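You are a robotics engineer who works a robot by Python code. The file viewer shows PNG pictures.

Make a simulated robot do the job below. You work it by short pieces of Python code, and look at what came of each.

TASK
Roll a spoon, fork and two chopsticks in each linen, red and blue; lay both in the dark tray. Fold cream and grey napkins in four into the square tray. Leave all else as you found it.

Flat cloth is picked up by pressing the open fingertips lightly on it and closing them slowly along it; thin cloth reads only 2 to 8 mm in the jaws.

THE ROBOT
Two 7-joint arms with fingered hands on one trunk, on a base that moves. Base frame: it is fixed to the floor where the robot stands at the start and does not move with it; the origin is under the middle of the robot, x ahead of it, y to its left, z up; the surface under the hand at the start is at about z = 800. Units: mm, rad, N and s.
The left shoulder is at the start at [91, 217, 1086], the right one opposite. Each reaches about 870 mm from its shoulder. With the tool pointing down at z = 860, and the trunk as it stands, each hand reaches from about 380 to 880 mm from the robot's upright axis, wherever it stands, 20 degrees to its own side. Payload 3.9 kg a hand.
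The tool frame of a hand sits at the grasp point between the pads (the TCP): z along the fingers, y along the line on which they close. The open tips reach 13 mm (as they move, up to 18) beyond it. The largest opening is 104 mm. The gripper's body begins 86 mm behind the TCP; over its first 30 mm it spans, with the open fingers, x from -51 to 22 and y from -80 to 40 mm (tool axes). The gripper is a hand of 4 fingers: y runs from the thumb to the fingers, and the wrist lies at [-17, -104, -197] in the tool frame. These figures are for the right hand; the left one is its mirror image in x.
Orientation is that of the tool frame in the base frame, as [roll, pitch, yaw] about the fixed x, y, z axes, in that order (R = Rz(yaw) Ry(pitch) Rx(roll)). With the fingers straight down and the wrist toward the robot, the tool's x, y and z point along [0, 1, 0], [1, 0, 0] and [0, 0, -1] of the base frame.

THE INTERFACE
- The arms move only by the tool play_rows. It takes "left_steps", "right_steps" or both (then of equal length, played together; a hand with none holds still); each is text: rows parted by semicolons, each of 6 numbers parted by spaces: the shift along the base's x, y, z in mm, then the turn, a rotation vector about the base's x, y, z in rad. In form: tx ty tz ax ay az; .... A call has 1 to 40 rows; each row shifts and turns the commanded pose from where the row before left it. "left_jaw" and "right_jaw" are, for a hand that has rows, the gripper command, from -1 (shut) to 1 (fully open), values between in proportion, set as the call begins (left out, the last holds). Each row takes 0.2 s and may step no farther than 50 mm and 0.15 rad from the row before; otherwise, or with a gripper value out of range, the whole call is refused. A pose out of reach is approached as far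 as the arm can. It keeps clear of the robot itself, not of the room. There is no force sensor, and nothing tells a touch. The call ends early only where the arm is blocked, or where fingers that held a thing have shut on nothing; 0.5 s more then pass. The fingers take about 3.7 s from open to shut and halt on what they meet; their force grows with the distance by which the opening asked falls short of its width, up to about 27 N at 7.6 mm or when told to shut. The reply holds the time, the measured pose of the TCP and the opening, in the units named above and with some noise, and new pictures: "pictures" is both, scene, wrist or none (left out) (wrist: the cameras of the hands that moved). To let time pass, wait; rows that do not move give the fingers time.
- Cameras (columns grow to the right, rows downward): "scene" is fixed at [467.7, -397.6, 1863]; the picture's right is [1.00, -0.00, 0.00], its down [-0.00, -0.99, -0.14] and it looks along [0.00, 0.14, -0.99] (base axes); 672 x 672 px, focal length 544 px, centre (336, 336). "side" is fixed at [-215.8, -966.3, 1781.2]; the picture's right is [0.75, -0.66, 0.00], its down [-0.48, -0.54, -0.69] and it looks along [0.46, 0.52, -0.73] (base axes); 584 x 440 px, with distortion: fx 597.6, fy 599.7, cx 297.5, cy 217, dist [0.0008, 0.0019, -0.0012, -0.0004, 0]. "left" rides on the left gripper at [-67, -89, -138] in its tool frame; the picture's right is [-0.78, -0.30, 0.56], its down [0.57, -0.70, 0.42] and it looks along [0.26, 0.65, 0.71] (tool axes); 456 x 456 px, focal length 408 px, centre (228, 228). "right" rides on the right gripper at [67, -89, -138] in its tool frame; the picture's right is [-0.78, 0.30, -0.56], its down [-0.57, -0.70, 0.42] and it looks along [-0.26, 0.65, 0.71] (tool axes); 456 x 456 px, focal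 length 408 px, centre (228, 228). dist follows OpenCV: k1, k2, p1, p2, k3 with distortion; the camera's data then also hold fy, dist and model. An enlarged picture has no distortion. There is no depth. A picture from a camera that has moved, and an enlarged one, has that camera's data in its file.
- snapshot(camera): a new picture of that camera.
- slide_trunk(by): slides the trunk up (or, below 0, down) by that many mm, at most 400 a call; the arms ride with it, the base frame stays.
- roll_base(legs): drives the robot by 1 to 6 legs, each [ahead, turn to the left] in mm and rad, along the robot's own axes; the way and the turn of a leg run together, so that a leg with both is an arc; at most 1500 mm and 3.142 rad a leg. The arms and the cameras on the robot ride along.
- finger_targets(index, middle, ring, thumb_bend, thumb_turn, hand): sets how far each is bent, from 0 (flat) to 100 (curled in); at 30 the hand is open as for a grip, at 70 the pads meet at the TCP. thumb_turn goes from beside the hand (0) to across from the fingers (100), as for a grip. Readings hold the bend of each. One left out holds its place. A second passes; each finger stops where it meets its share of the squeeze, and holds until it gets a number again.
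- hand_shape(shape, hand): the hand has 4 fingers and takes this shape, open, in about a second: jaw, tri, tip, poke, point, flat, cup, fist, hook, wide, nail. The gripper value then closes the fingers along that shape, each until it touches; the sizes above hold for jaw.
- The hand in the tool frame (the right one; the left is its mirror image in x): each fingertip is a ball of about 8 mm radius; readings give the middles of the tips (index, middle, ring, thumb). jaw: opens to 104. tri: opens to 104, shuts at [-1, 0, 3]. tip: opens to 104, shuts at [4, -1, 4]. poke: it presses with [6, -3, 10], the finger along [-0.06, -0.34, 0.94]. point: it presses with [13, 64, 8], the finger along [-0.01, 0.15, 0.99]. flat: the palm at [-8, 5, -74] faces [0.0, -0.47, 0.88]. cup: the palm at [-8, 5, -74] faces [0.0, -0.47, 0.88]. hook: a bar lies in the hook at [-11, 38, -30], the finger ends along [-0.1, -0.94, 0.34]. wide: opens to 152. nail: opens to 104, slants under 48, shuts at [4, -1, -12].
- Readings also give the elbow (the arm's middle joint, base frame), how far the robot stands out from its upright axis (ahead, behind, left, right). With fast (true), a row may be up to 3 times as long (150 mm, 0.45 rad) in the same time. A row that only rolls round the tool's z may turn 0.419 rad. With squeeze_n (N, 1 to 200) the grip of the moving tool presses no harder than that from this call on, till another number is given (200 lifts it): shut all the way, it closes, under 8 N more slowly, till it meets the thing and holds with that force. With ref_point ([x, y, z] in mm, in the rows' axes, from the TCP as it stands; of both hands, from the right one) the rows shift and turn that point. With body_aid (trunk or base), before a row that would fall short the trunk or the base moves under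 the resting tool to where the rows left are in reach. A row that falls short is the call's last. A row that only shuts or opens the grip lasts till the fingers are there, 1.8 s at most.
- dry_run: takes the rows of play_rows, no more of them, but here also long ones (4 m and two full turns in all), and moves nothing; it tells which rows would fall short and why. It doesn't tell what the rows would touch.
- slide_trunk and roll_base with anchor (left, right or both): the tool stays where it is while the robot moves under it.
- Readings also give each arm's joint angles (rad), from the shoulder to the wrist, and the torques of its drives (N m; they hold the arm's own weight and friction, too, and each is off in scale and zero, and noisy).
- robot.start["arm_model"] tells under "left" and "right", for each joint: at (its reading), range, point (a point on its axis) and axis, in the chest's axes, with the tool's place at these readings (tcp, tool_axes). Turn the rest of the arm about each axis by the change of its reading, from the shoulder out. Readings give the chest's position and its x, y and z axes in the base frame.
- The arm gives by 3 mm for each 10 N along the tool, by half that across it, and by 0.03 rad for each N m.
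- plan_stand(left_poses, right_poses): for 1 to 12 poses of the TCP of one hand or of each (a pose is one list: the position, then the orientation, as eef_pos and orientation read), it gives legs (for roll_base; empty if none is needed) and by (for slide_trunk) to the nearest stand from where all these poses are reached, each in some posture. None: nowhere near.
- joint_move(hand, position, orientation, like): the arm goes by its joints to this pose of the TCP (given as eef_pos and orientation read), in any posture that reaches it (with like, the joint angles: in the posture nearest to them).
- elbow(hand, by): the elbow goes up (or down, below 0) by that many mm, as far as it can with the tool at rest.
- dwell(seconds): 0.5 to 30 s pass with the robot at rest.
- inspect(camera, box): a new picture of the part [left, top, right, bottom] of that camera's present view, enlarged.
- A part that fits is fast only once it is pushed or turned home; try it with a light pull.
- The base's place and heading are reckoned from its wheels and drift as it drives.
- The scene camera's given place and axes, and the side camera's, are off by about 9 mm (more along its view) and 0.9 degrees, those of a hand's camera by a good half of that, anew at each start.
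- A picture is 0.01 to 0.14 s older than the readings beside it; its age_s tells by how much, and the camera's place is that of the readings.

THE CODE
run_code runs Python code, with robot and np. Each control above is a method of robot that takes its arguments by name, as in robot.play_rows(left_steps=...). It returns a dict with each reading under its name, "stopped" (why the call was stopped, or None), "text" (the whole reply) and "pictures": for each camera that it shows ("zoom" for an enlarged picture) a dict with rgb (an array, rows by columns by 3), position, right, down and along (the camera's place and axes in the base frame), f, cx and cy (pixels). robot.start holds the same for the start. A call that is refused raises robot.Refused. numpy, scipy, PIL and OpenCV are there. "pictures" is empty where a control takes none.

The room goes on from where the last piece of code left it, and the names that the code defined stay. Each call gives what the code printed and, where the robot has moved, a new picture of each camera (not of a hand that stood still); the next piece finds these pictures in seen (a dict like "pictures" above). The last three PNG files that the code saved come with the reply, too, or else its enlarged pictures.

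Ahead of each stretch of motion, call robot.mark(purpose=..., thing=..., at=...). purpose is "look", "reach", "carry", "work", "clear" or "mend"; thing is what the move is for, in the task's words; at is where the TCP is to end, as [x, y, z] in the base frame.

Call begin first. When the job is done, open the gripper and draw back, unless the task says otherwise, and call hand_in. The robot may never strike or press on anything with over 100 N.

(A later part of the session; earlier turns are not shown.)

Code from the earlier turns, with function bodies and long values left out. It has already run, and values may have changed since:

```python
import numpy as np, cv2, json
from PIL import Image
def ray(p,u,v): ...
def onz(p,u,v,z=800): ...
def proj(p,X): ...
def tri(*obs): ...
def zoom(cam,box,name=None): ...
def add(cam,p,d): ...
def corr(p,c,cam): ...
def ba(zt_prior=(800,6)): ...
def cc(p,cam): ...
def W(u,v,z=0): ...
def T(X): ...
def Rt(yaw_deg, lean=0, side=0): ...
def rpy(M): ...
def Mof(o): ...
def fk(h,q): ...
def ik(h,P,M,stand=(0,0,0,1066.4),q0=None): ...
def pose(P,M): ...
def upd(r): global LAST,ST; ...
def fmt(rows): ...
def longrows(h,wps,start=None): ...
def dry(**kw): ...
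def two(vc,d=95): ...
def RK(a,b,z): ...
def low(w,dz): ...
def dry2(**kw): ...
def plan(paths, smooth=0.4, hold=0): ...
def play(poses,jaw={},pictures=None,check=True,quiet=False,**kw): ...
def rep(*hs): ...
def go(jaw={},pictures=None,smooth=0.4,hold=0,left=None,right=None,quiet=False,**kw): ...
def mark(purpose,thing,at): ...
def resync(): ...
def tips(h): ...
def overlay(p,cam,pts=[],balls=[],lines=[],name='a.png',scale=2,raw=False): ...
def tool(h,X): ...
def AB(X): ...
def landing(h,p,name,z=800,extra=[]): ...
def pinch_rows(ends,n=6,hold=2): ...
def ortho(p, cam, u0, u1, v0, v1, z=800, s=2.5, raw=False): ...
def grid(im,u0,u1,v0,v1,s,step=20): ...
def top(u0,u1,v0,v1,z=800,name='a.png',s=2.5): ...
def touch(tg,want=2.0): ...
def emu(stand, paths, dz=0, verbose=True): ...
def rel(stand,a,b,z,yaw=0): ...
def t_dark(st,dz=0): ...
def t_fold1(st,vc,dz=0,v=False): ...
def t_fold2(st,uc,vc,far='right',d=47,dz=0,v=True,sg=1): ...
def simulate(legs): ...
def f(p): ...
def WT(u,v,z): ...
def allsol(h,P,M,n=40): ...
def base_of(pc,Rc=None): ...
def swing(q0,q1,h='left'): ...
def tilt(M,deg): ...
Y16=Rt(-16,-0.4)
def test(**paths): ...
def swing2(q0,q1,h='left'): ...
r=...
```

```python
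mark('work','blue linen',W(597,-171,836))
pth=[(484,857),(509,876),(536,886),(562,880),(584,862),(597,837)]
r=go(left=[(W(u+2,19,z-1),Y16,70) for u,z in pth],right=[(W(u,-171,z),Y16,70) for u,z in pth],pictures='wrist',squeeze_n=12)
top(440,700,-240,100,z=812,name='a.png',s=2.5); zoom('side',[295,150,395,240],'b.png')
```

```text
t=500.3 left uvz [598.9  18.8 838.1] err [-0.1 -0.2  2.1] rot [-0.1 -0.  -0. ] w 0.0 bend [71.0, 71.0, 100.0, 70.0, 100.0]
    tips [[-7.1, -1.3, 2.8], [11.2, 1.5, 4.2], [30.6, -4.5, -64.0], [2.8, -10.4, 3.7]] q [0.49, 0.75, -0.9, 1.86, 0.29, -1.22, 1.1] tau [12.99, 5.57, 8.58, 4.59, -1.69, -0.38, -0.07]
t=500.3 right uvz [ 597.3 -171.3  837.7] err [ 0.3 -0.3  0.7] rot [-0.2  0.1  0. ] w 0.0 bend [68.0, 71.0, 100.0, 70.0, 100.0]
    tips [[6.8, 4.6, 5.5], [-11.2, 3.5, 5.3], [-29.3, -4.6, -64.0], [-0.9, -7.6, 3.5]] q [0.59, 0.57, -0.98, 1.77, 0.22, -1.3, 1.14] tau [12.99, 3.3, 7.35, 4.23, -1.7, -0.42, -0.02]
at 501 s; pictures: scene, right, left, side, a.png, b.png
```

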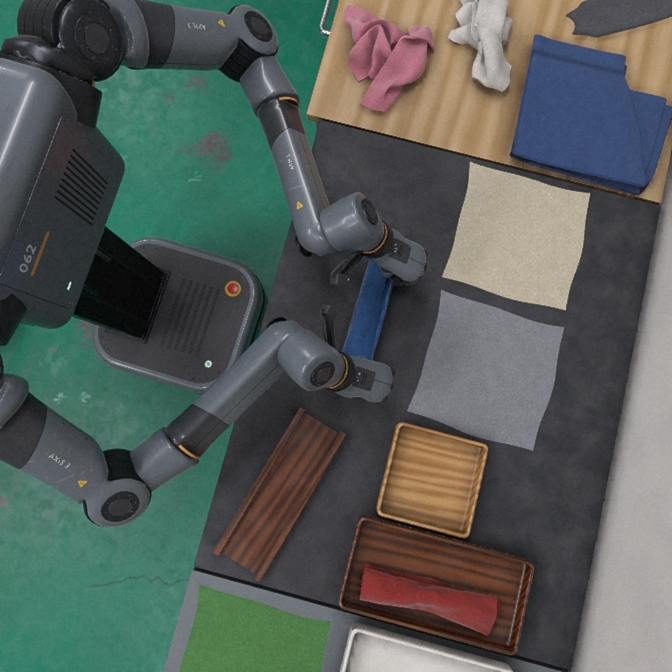

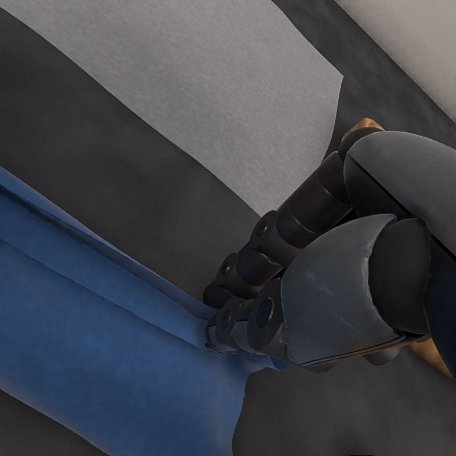

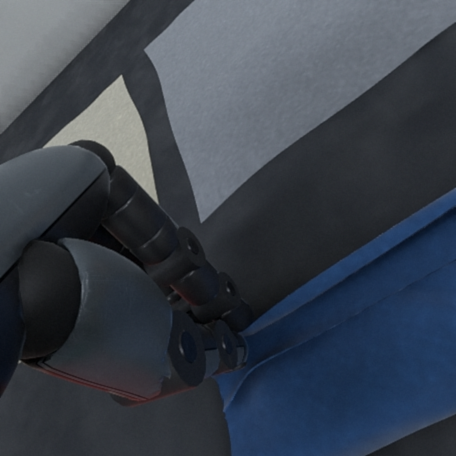

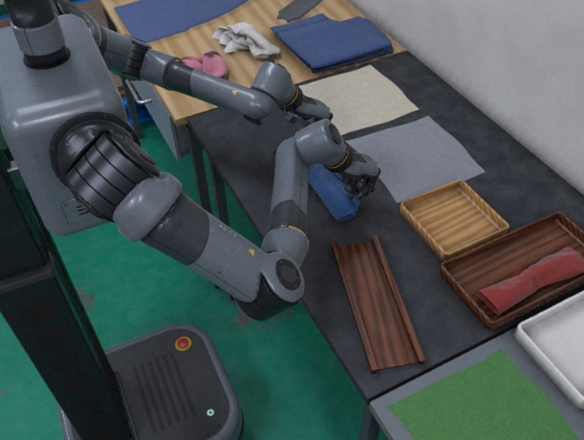

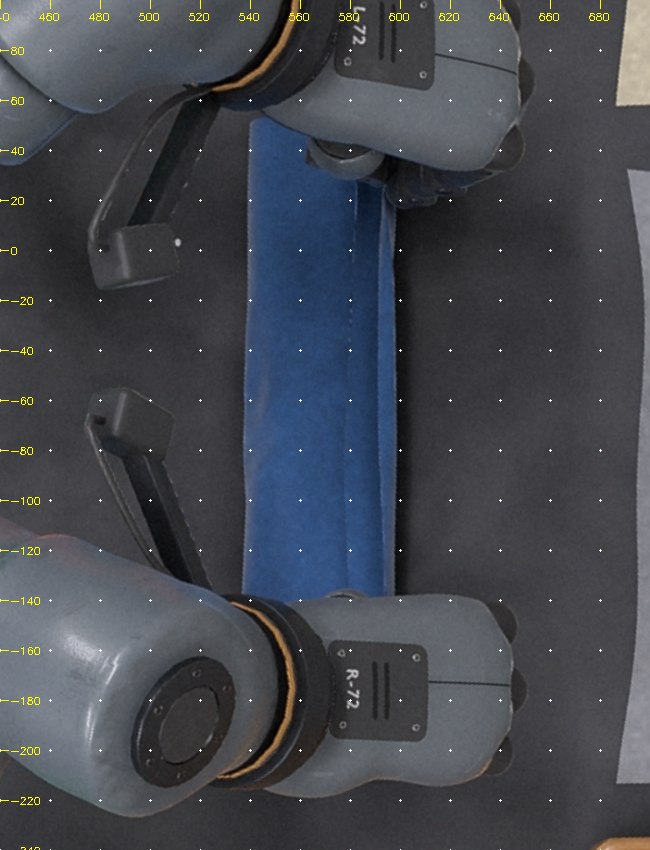

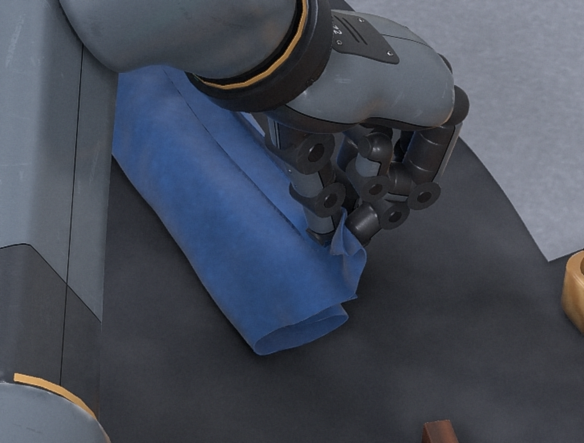

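```python
mark('work','blue linen',W(622,-171,826))
r=go(left=[(W(608,19,827),Y16,40)],right=[(W(606,-171,829),Y16,40)],quiet=True)
r=go(left=[(W(610,19,826),Y16,-0.5),(W(626,19,824),Y16,30),(W(648,21,826),Y16,60),(W(640,40,870),Y16,150)],
     right=[(W(608,-171,828),Y16,-0.5),(W(624,-171,825),Y16,30),(W(646,-171,826),Y16,60),(W(630,-185,870),Y16,150)],jaw={'left':24,'right':24},pictures='wrist')
top(460,700,-240,100,z=808,name='a.png',s=2.5); zoom('side',[295,150,395,240],'b.png')
```

```text
t=505.9 left uvz [639.6  40.6 872.1] err [-0.4  0.6  2.1] rot [-0.1  0.1 -0.1] w 24.0 bend [61.0, 60.0, 95.0, 61.0, 100.0]
    tips [[-9.1, 20.3, 3.2], [10.6, 20.1, 3.7], [29.6, -6.6, -54.7], [0.5, -21.2, 3.6]] q [0.57, 0.77, -0.83, 1.8, 0.41, -1.22, 1.0] tau [15.02, 4.45, 8.31, 4.9, -1.4, 0.21, 0.06]
t=505.9 right uvz [ 629.6 -185.3  870. ] err [-0.4 -0.3  0. ] rot [ 0.1  0.2 -0. ] w 24.0 bend [60.0, 60.0, 95.0, 61.0, 100.0]
    tips [[8.9, 20.5, 4.0], [-11.3, 19.8, 3.7], [-30.4, -6.5, -54.2], [-0.1, -20.9, 2.4]] q [0.66, 0.59, -0.93, 1.73, 0.33, -1.3, 1.08] tau [15.4, 2.0, 7.24, 4.31, -1.3, 0.22, 0.06]
at 506 s; pictures: scene, right, left, side, a.png, b.png
```

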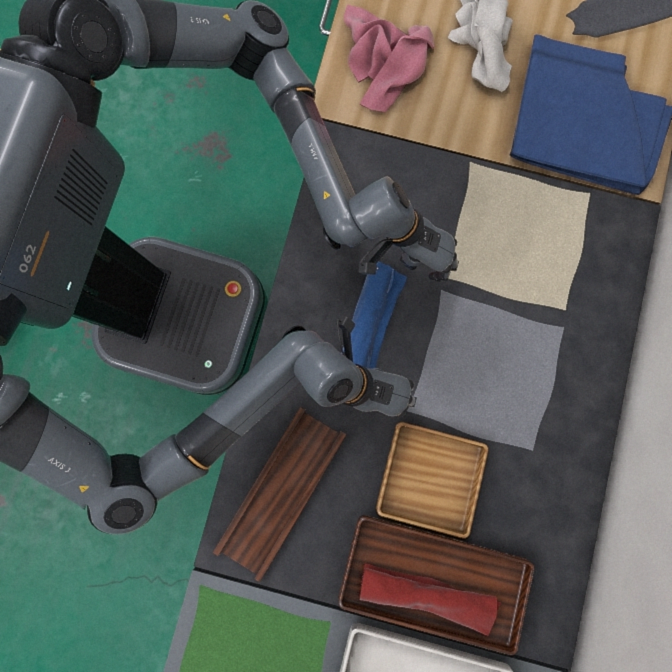

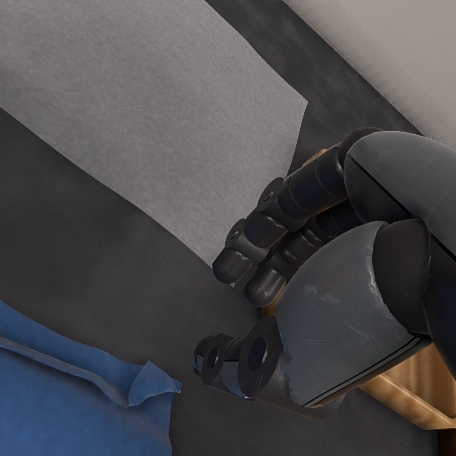

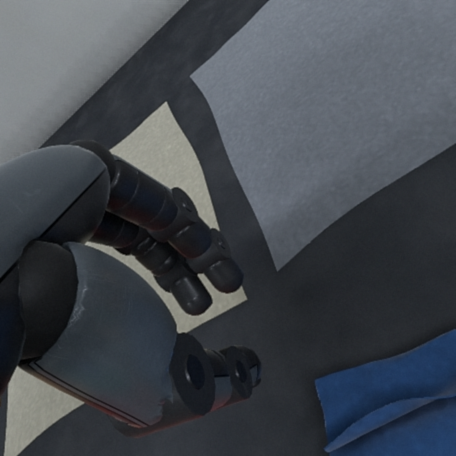

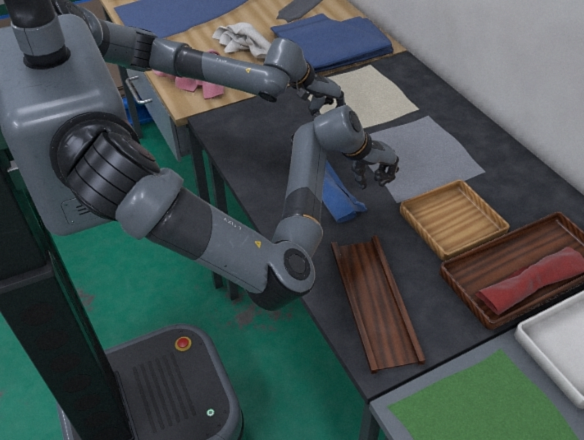

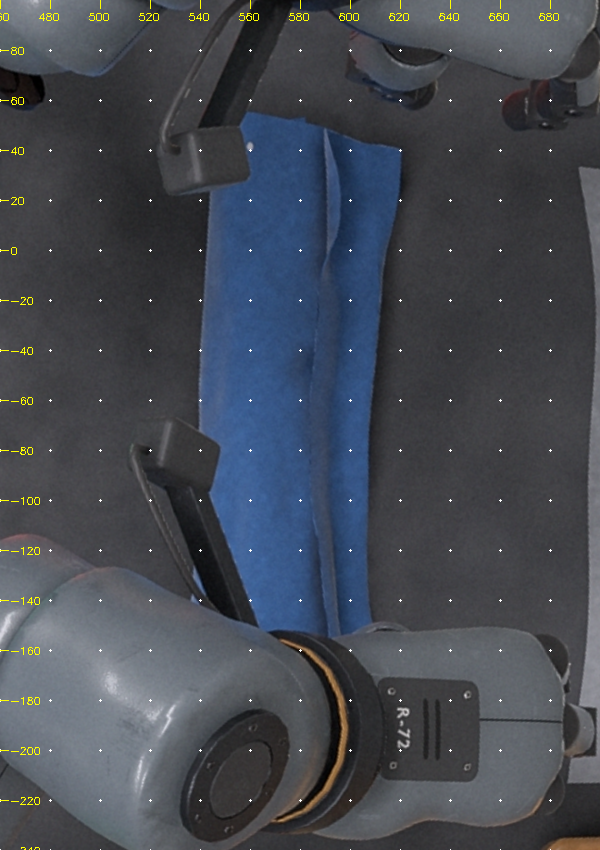

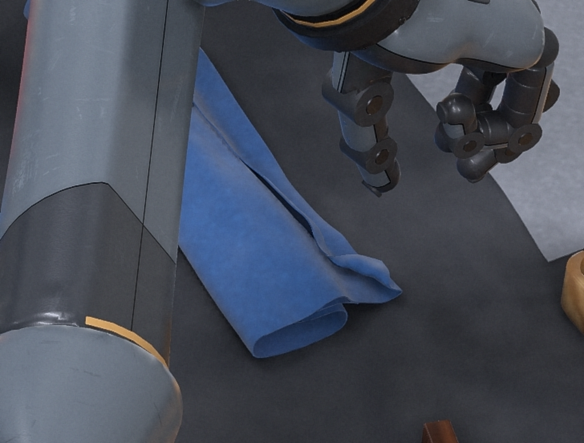

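```python
pR=zoom('right',[0,270,200,456],'a.png'); pL=zoom('left',[290,300,456,456],'b.png'); pS=zoom('side',[335,195,375,228],'c.png')
```

```text
at 506 s; pictures: a.png, b.png, c.png
```

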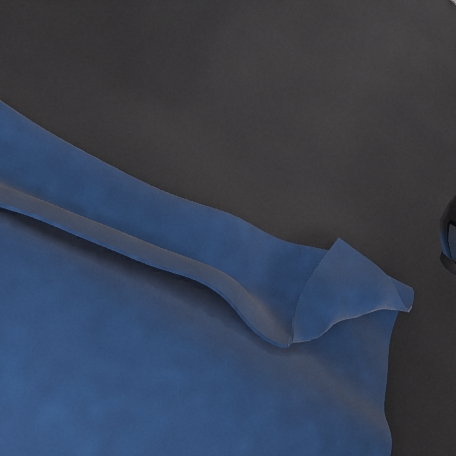

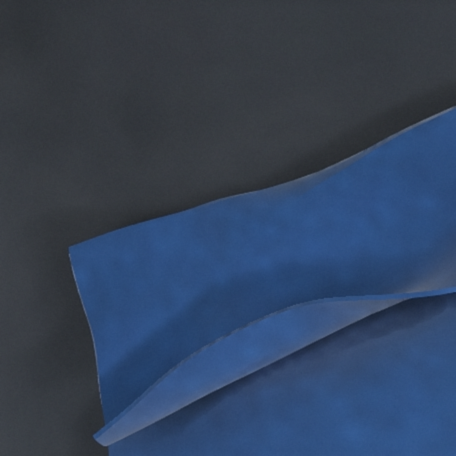

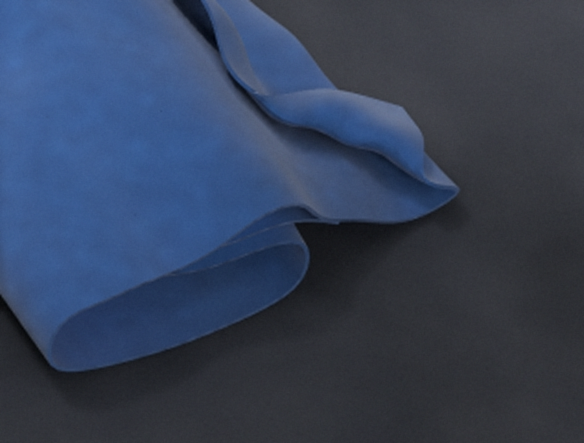

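```python
cR=cc(pR,'right'); cL=cc(pL,'left')
for (x,y) in [(0,207),(60,232),(120,258),(180,277),(215,290),(250,328),(290,346)]:
    print('lip',[T(onz(cR,x,y,z)).round(1).tolist() for z in (810,816,822)])
for (x,y) in [(0,100),(100,170),(200,208),(300,245)]:
    print('fold',[T(onz(cR,x,y,z)).round(1).tolist() for z in (803,808)])
for (x,y) in [(95,437),(180,365),(250,325),(320,298),(400,295),(450,291)]:
    print('L lip',[T(onz(cL,x,y,z)).round(1).tolist() for z in (812,818,824)])
for (x,y) in [(70,247),(200,205),(320,168),(450,107)]:
    print('L fold',[T(onz(cL,x,y,z)).round(1).tolist() for z in (803,808)])
top(530,640,-160,60,z=815,name='a.png',s=5)
```

```text
lip [[585.9, -117.6, 810.0], [584.5, -117.5, 816.0], [583.1, -117.5, 822.0]]
lip [[587.0, -129.2, 810.0], [585.6, -128.8, 816.0], [584.1, -128.4, 822.0]]
lip [[588.0, -141.4, 810.0], [586.5, -140.7, 816.0], [585.1, -139.9, 822.0]]
lip [[590.1, -153.5, 810.0], [588.6, -152.4, 816.0], [587.1, -151.3, 822.0]]
lip [[591.1, -161.0, 810.0], [589.6, -159.7, 816.0], [588.0, -158.4, 822.0]]
lip [[588.0, -171.1, 810.0], [586.5, -169.5, 816.0], [585.1, -167.9, 822.0]]
lip [[588.6, -180.4, 810.0], [587.1, -178.5, 816.0], [585.6, -176.6, 822.0]]
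fold [[604.9, -105.2, 803.0], [603.3, -105.5, 808.0]]
fold [[602.6, -129.2, 803.0], [601.0, -128.9, 808.0]]
fold [[605.9, -151.1, 803.0], [604.3, -150.3, 808.0]]
fold [[609.7, -174.8, 803.0], [608.0, -173.4, 808.0]]
L lip [[590.5, 44.5, 812.0], [589.5, 42.3, 818.0], [588.5, 40.0, 824.0]]
L lip [[594.1, 26.0, 812.0], [593.0, 24.3, 818.0], [591.8, 22.6, 824.0]]
L lip [[594.5, 12.6, 812.0], [593.4, 11.3, 818.0], [592.2, 10.1, 824.0]]
L lip [[593.3, 0.8, 812.0], [592.2, -0.1, 818.0], [591.1, -1.1, 824.0]]
L lip [[588.7, -9.8, 812.0], [587.8, -10.4, 818.0], [586.8, -11.0, 824.0]]
L lip [[586.3, -16.2, 812.0], [585.4, -16.7, 818.0], [584.5, -17.1, 824.0]]
L fold [[621.6, 37.4, 803.0], [620.0, 35.8, 808.0]]
L fold [[616.7, 12.0, 803.0], [615.3, 11.0, 808.0]]
L fold [[612.3, -9.2, 803.0], [611.0, -9.7, 808.0]]
L fold [[610.8, -32.2, 803.0], [609.5, -32.1, 808.0]]
at 506 s; pictures: a.png
```

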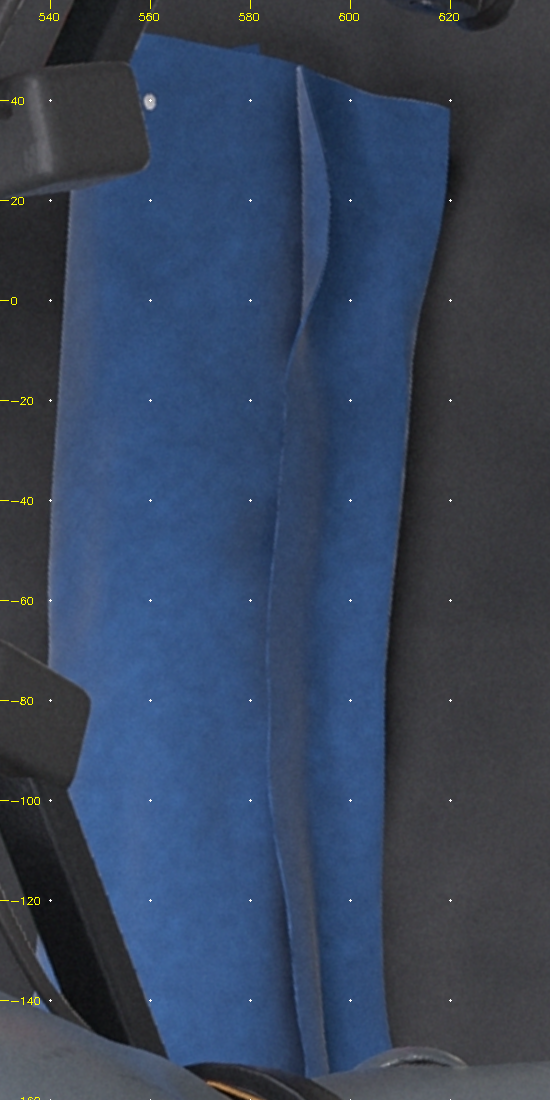

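```python
pS=zoom('side',[322,163,368,209]); cS=cc(pS,'side')
im=cv2.resize(np.ascontiguousarray(pS['rgb']),None,fx=2,fy=2,interpolation=cv2.INTER_CUBIC)
im=np.clip((im.astype(float)-20)*1.5,0,255).astype(np.uint8)
lip={-40:585.5,-60:584,-80:583.7,-100:584.3,-120:587,-140:589.5,-155:591}
fold={-40:610,-60:608,-80:607,-100:606.7,-120:606.5,-140:606.8,-155:608}
for v,u in lip.items():
    for z,c in ((810,(255,0,0)),(816,(0,255,0)),(822,(255,255,0)),(828,(255,0,255))):
        cv2.circle(im,tuple(int(round(x)) for x in proj(cS,W(u,v,z))*2),2,c,-1)
    for z in (802,808): cv2.circle(im,tuple(int(round(x)) for x in proj(cS,W(fold[v],v,z))*2),2,(255,255,255),-1)
Image.fromarray(im).save('a.png')
```

```text
at 506 s; pictures: a.png
```

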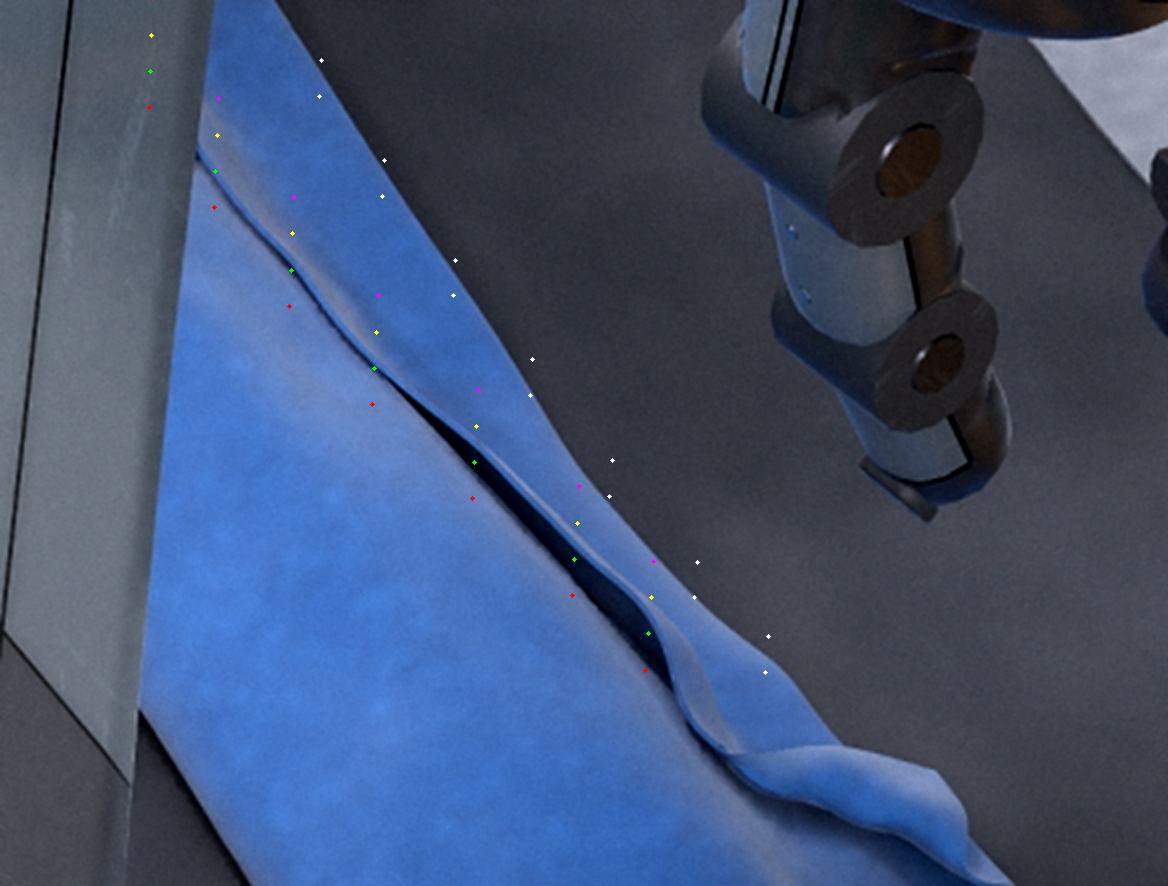

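```python
YM=Rt(-16,-6)
mark('mend','blue linen',W(592,19,820))
r=go(left=[(W(596,22,850),YM,150),(W(592,19,835),YM,80)],right=[(W(600,-170,860),Y16,150),(W(594,-165,850),Y16,80)],jaw={'left':14,'right':16},pictures='wrist')
landing('left',r['pictures']['left'],'c.png',z=816); zoom('left',[150,230,376,456],'a.png'); zoom('right',[60,240,276,456],'b.png')
```

```text
t=507.3 left uvz [590.9  19.8 836.9] err [-1.1  0.8  1.9] rot [ 0.1 -0.  -0. ] w 13.6 bend [64.0, 65.0, 95.0, 65.0, 100.0]
    tips [[-8.3, 14.9, 4.5], [11.5, 14.1, 3.1], [29.6, -6.6, -54.7], [0.2, -13.8, 2.4]] q [0.52, 0.75, -0.89, 1.86, 0.41, -1.28, 1.06] tau [14.37, 3.43, 8.5, 5.0, -1.4, 0.24, 0.0]
t=507.3 right uvz [ 593.4 -166.2  850.4] err [-0.6 -1.2  0.4] rot [-0.   0.2  0. ] w 14.4 bend [64.0, 64.0, 95.0, 64.0, 100.0]
    tips [[8.3, 16.3, 4.1], [-10.8, 14.9, 2.8], [-30.4, -6.5, -54.2], [0.4, -16.0, 2.7]] q [0.61, 0.58, -0.99, 1.8, 0.25, -1.33, 1.16] tau [14.34, 0.95, 7.02, 5.02, -1.24, 0.3, 0.09]
left tips uvz [[605.2920551246204, 11.456744675049991, 830.852413142456], [604.653352535642, 31.254103489218814, 832.3678810523384], [576.9727596202076, 19.961954897330667, 835.9542658655905]]
at 507 s; pictures: scene, right, left, side, c.png, a.png, b.png
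```

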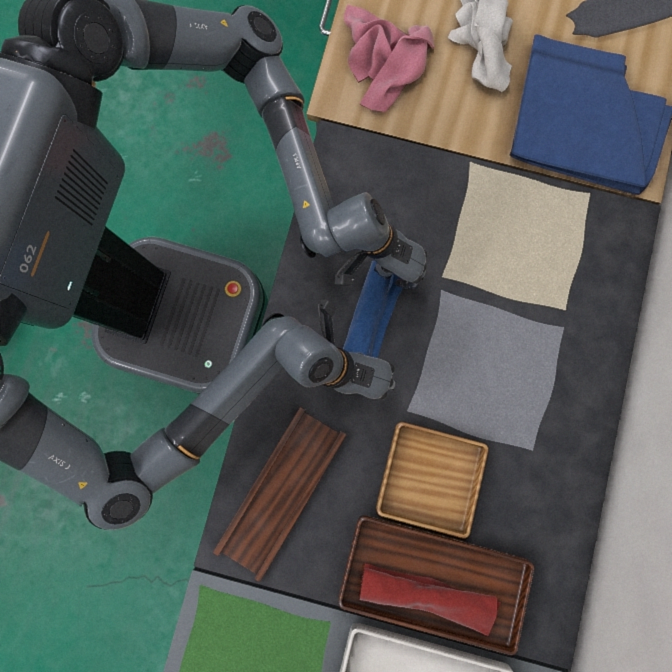

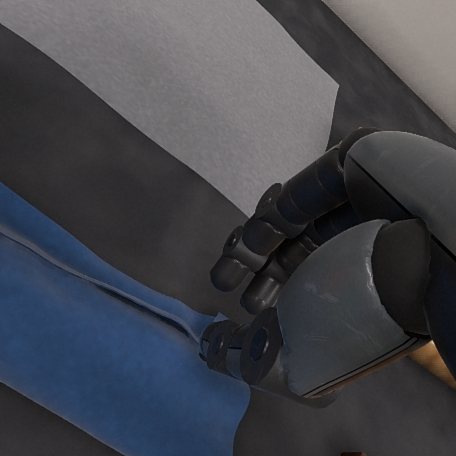

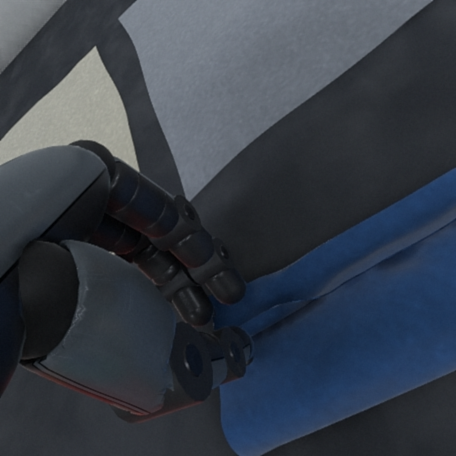

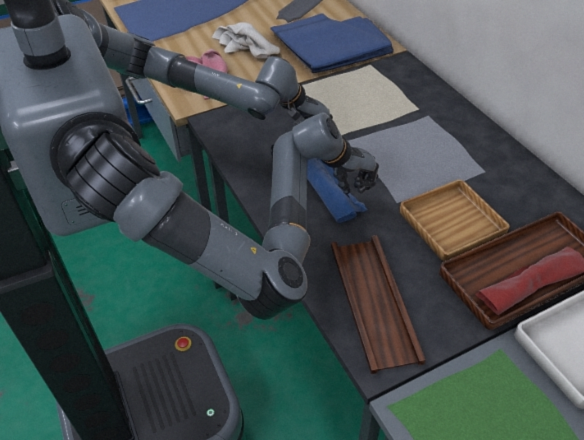

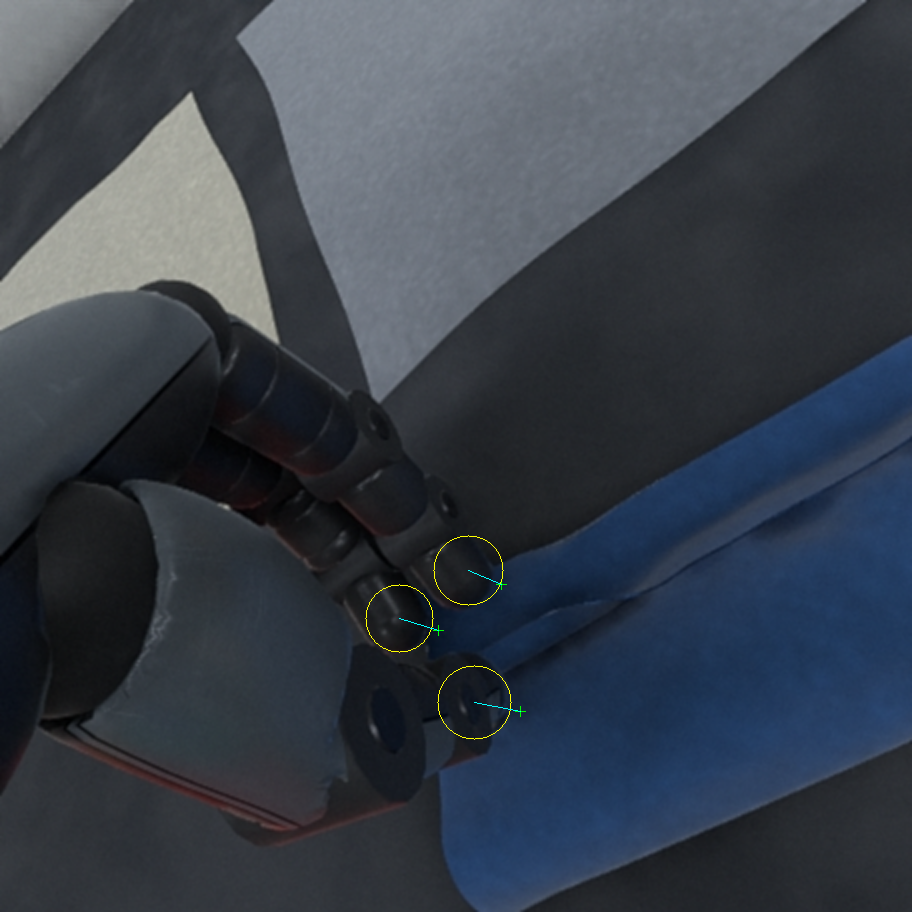

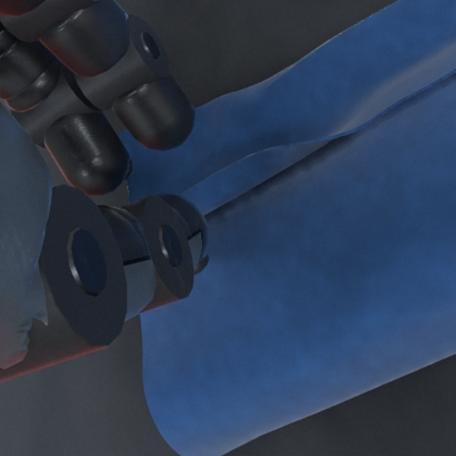

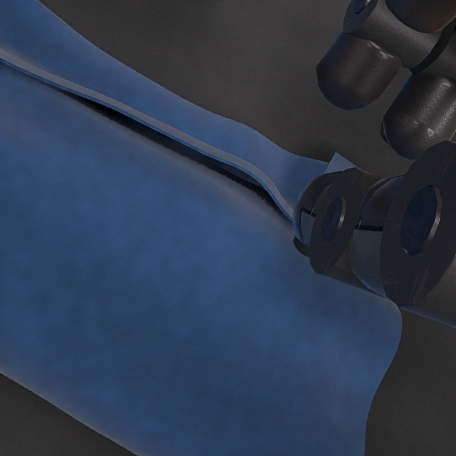

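```python
pL2=zoom('left',[150,230,376,456]); c2=cc(pL2,'left')
X,e=tri((cL,405,296),(c2,335,137)); print('cross',T(X),e)
for (x,y) in [(190,190),(240,160),(280,146),(335,137)]:
    print([T(onz(c2,x,y,z)).round(1).tolist() for z in (812,816,820,824)])
print('base',[[T(onz(c2,x,y,z)).round(1).tolist() for z in (808,812,816)] for x,y in ((210,213),(270,177))])
print('base0',[[T(onz(cL,x,y,z)).round(1).tolist() for z in (808,812,816)] for x,y in ((200,397),(300,347))])
```

```text
cross [590.8 -10.3 800.4] [1.3, 1.3]
[[595.2, 22.8, 812.0], [593.5, 21.0, 816.0], [591.8, 19.3, 820.0], [590.1, 17.5, 824.0]]
[[594.6, 8.2, 812.0], [592.9, 6.8, 816.0], [591.2, 5.4, 820.0], [589.5, 4.0, 824.0]]
[[592.1, -1.9, 812.0], [590.5, -3.1, 816.0], [588.9, -4.2, 820.0], [587.2, -5.4, 824.0]]
[[587.0, -14.0, 812.0], [585.4, -14.8, 816.0], [583.9, -15.7, 820.0], [582.4, -16.6, 824.0]]
base [[[589.3, 22.1, 808.0], [587.8, 20.4, 812.0], [586.3, 18.8, 816.0]], [[588.8, 4.8, 808.0], [587.3, 3.5, 812.0], [585.8, 2.2, 816.0]]]
base0 [[[589.4, 26.5, 808.0], [588.8, 25.4, 812.0], [588.1, 24.3, 816.0]], [[589.3, 8.1, 808.0], [588.6, 7.4, 812.0], [588.0, 6.6, 816.0]]]
at 507 s; pictures: 725_zoom.png
```

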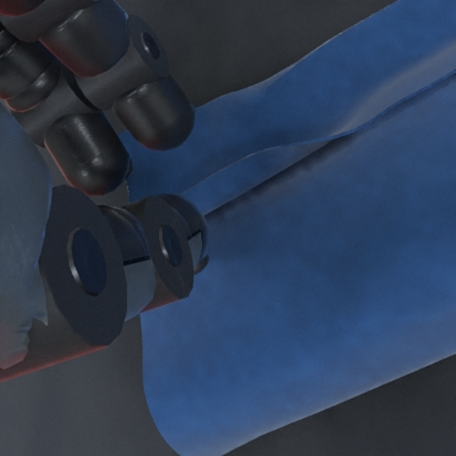

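```python
mark('mend','blue linen',W(593,22,817))
r=go(left=[(W(593,22,825),YM,50),(W(593,22,816.5),YM,20)])
r=play(pinch_rows({'left':W(-4.5,0,0)},n=3,hold=2),jaw={'left':0},squeeze_n=16,check=False)
r=go(left=[(W(589,22,824),YM,30),(W(597,22,836),YM,40)],pictures='wrist')
top(520,680,-200,80,z=812,name='a.png',s=3.2); zoom('left',[150,150,456,456],'b.png'); zoom('side',[300,140,390,230],'c.png')
```

```text
t=508.8 left uvz [592.6  22.8 818.3] err [-0.4  0.8  1.8] rot [ 0.1 -0.  -0. ] w 14.0 bend [64.0, 65.0, 95.0, 64.0, 100.0]
    tips [[-8.3, 14.9, 4.5], [11.4, 15.4, 4.0], [29.6, -6.6, -54.7], [-0.6, -16.4, 2.5]] q [0.51, 0.74, -0.9, 1.82, 0.38, -1.24, 1.06] tau [13.45, 2.81, 7.98, 5.4, -1.45, 0.29, 0.02]
t=510.4 left uvz [587.8  22.3 818.2] err [-0.7  0.3  1.7] rot [ 0.1 -0.  -0. ] w 0.0 bend [70.0, 71.0, 95.0, 70.0, 100.0]
    tips [[-7.2, 3.8, 4.1], [11.6, 0.9, 3.3], [29.6, -6.6, -54.7], [0.0, -6.4, 4.4]] q [0.5, 0.74, -0.9, 1.83, 0.38, -1.24, 1.06] tau [14.03, 3.14, 7.92, 5.45, -1.47, 0.25, 0.03]
t=512.2 left uvz [596.4  22.4 837.4] err [-0.6  0.4  1.4] rot [ 0.1 -0.  -0. ] w 0.0 bend [69.0, 71.0, 97.0, 70.0, 100.0]
    tips [[-6.3, 5.4, 5.5], [11.0, 3.5, 4.3], [29.7, -7.2, -57.5], [0.3, -5.9, 3.1]] q [0.53, 0.74, -0.88, 1.84, 0.41, -1.28, 1.04] tau [14.37, 3.16, 8.4, 5.31, -1.48, 0.3, 0.02]
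at 513 s; pictures: scene, left, side, a.png, b.png, c.png
```

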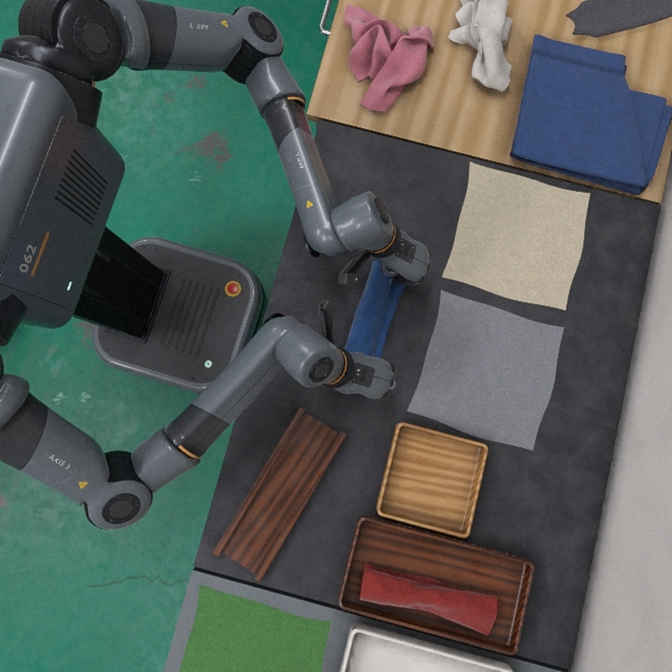

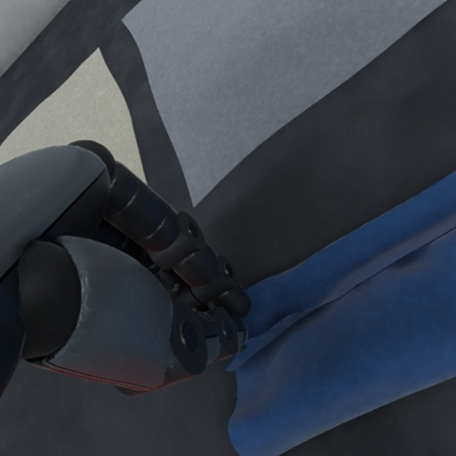

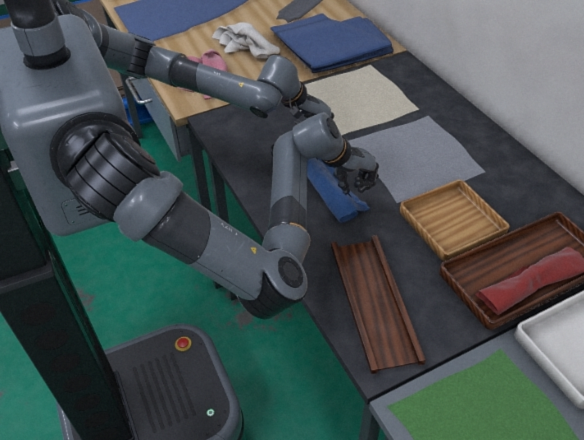

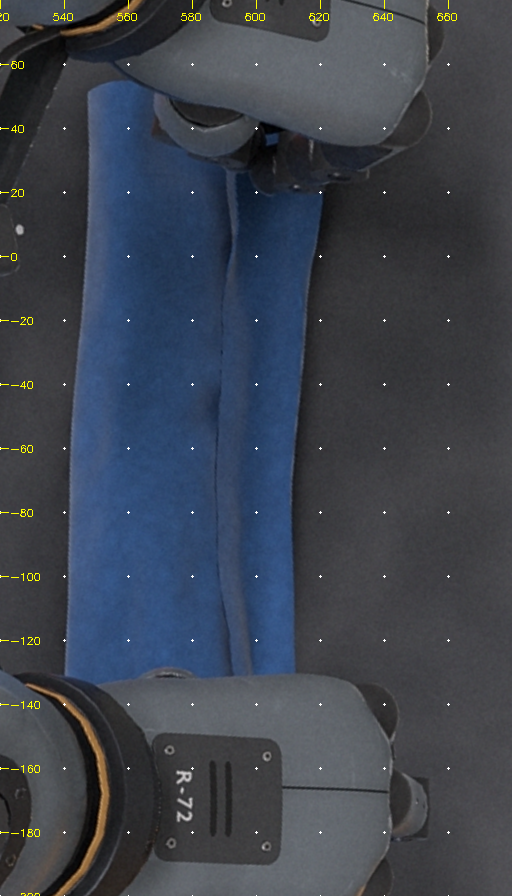

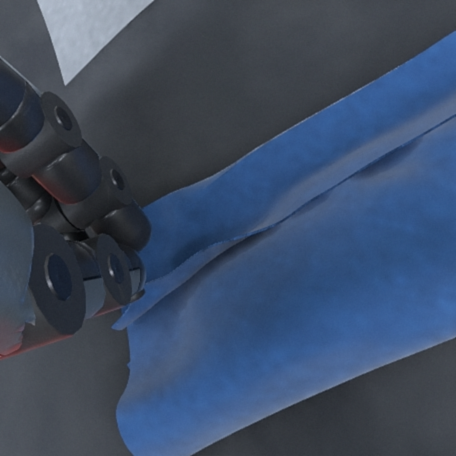

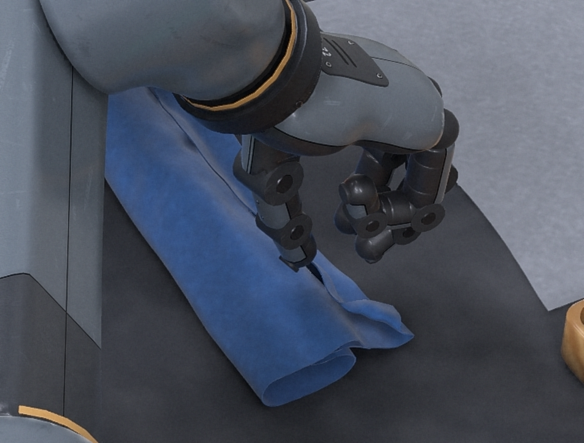

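```python
mark('mend','blue linen',W(594,21,813))
r=go(left=[(W(594.5,21,828),YM,-0.9)],jaw={'left':16},quiet=True)
r=go(left=[(W(594.5,21,820),YM,40),(W(594.5,21,812.8),YM,20)],pictures='wrist')
zoom('left',[150,220,386,456],'a.png')
r=play(pinch_rows({'left':W(-4,0,0)},n=3,hold=2),jaw={'left':0},squeeze_n=16,check=False)
r=go(left=[(W(591,21,822),YM,30),(W(598,21,835),YM,40)],pictures='wrist')
top(520,680,-200,80,z=812,name='c.png',s=3.2); zoom('left',[150,150,456,456],'b.png')
```

```text
t=517.9 left uvz [594.6  21.6 815.5] err [0.1 0.6 2.7] rot [ 0.1 -0.  -0. ] w 16.0 bend [64.0, 64.0, 95.0, 63.0, 100.0]
    tips [[-8.0, 15.5, 3.8], [10.8, 17.1, 3.5], [30.2, -7.2, -54.2], [-0.4, -16.3, 1.8]] q [0.51, 0.73, -0.9, 1.8, 0.38, -1.24, 1.05] tau [13.27, 3.41, 7.9, 5.82, -1.38, 0.21, 0.02]
t=519.4 left uvz [591.2  21.7 814.9] err [0.7 0.7 2.1] rot [ 0.1 -0.1 -0. ] w 0.0 bend [70.0, 72.0, 96.0, 70.0, 100.0]
    tips [[-7.0, 2.0, 3.6], [11.3, 0.2, 4.4], [30.9, -7.0, -56.4], [1.0, -9.9, 3.6]] q [0.5, 0.73, -0.9, 1.81, 0.37, -1.24, 1.06] tau [12.77, 3.6, 7.31, 5.75, -1.26, -0.37, -0.08]
t=521.4 left uvz [598.8  21.9 837.5] err [0.8 0.9 2.5] rot [ 0.1 -0.1 -0. ] w 0.0 bend [70.0, 72.0, 100.0, 70.0, 100.0]
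    tips [[-7.0, 2.0, 3.6], [11.3, 0.2, 4.4], [30.5, -5.5, -64.3], [1.0, -9.9, 3.6]] q [0.54, 0.74, -0.88, 1.83, 0.42, -1.27, 1.05] tau [13.95, 3.51, 7.96, 5.24, -1.42, 0.35, 0.06]
at 522 s; pictures: scene, side, a.png, c.png, b.png
```

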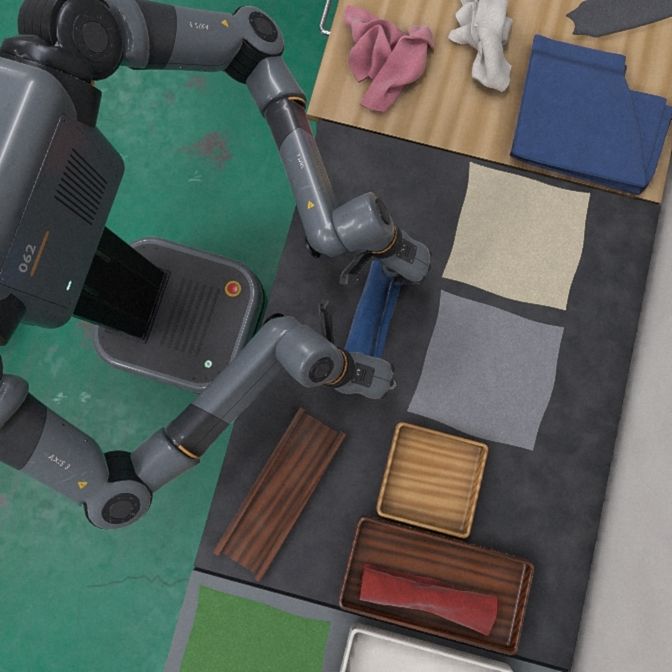

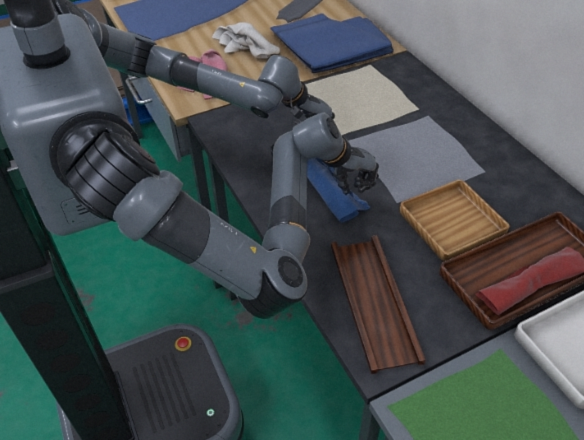

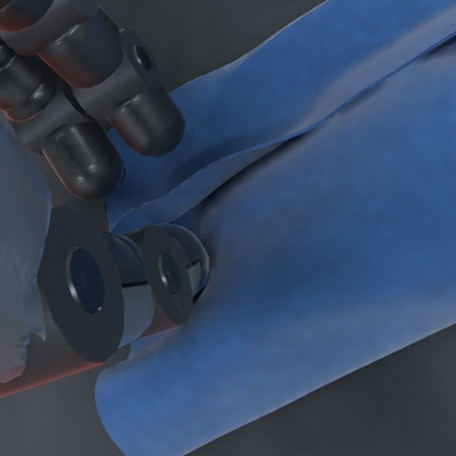

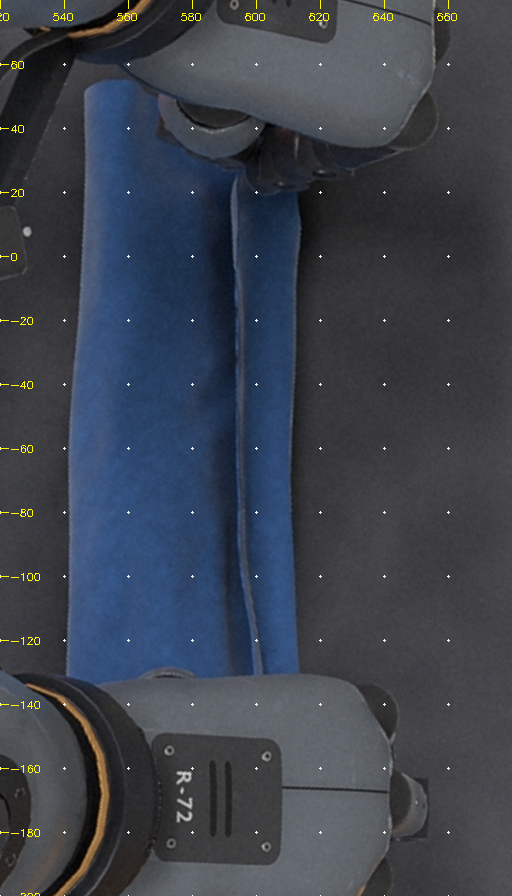

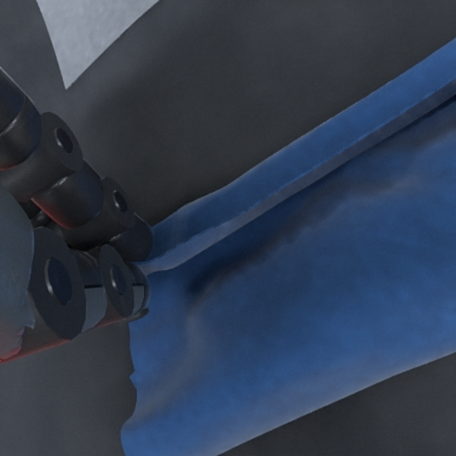

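```python
mark('mend','blue linen',W(646,21,822))
r=go(left=[(W(613,21,841),YM,45),(W(630,21,836),YM,45),(W(644,21,823),YM,45)],pictures='wrist')
top(520,680,-200,80,z=808,name='c.png',s=3.2); zoom('side',[300,140,400,235],'b.png')
```

```text
t=523.6 left uvz [644.3  21.9 825. ] err [0.3 0.9 2. ] rot [ 0.2 -0.  -0.1] w 0.0 bend [70.0, 72.0, 100.0, 70.0, 100.0]
    tips [[-7.0, 2.0, 3.6], [11.3, 0.2, 4.4], [30.5, -5.5, -64.3], [1.0, -9.9, 3.6]] q [0.63, 0.66, -0.89, 1.62, 0.46, -1.2, 0.98] tau [15.9, 3.15, 7.9, 5.46, -1.46, 0.3, 0.07]
at 524 s; pictures: scene, left, side, c.png, b.png
```

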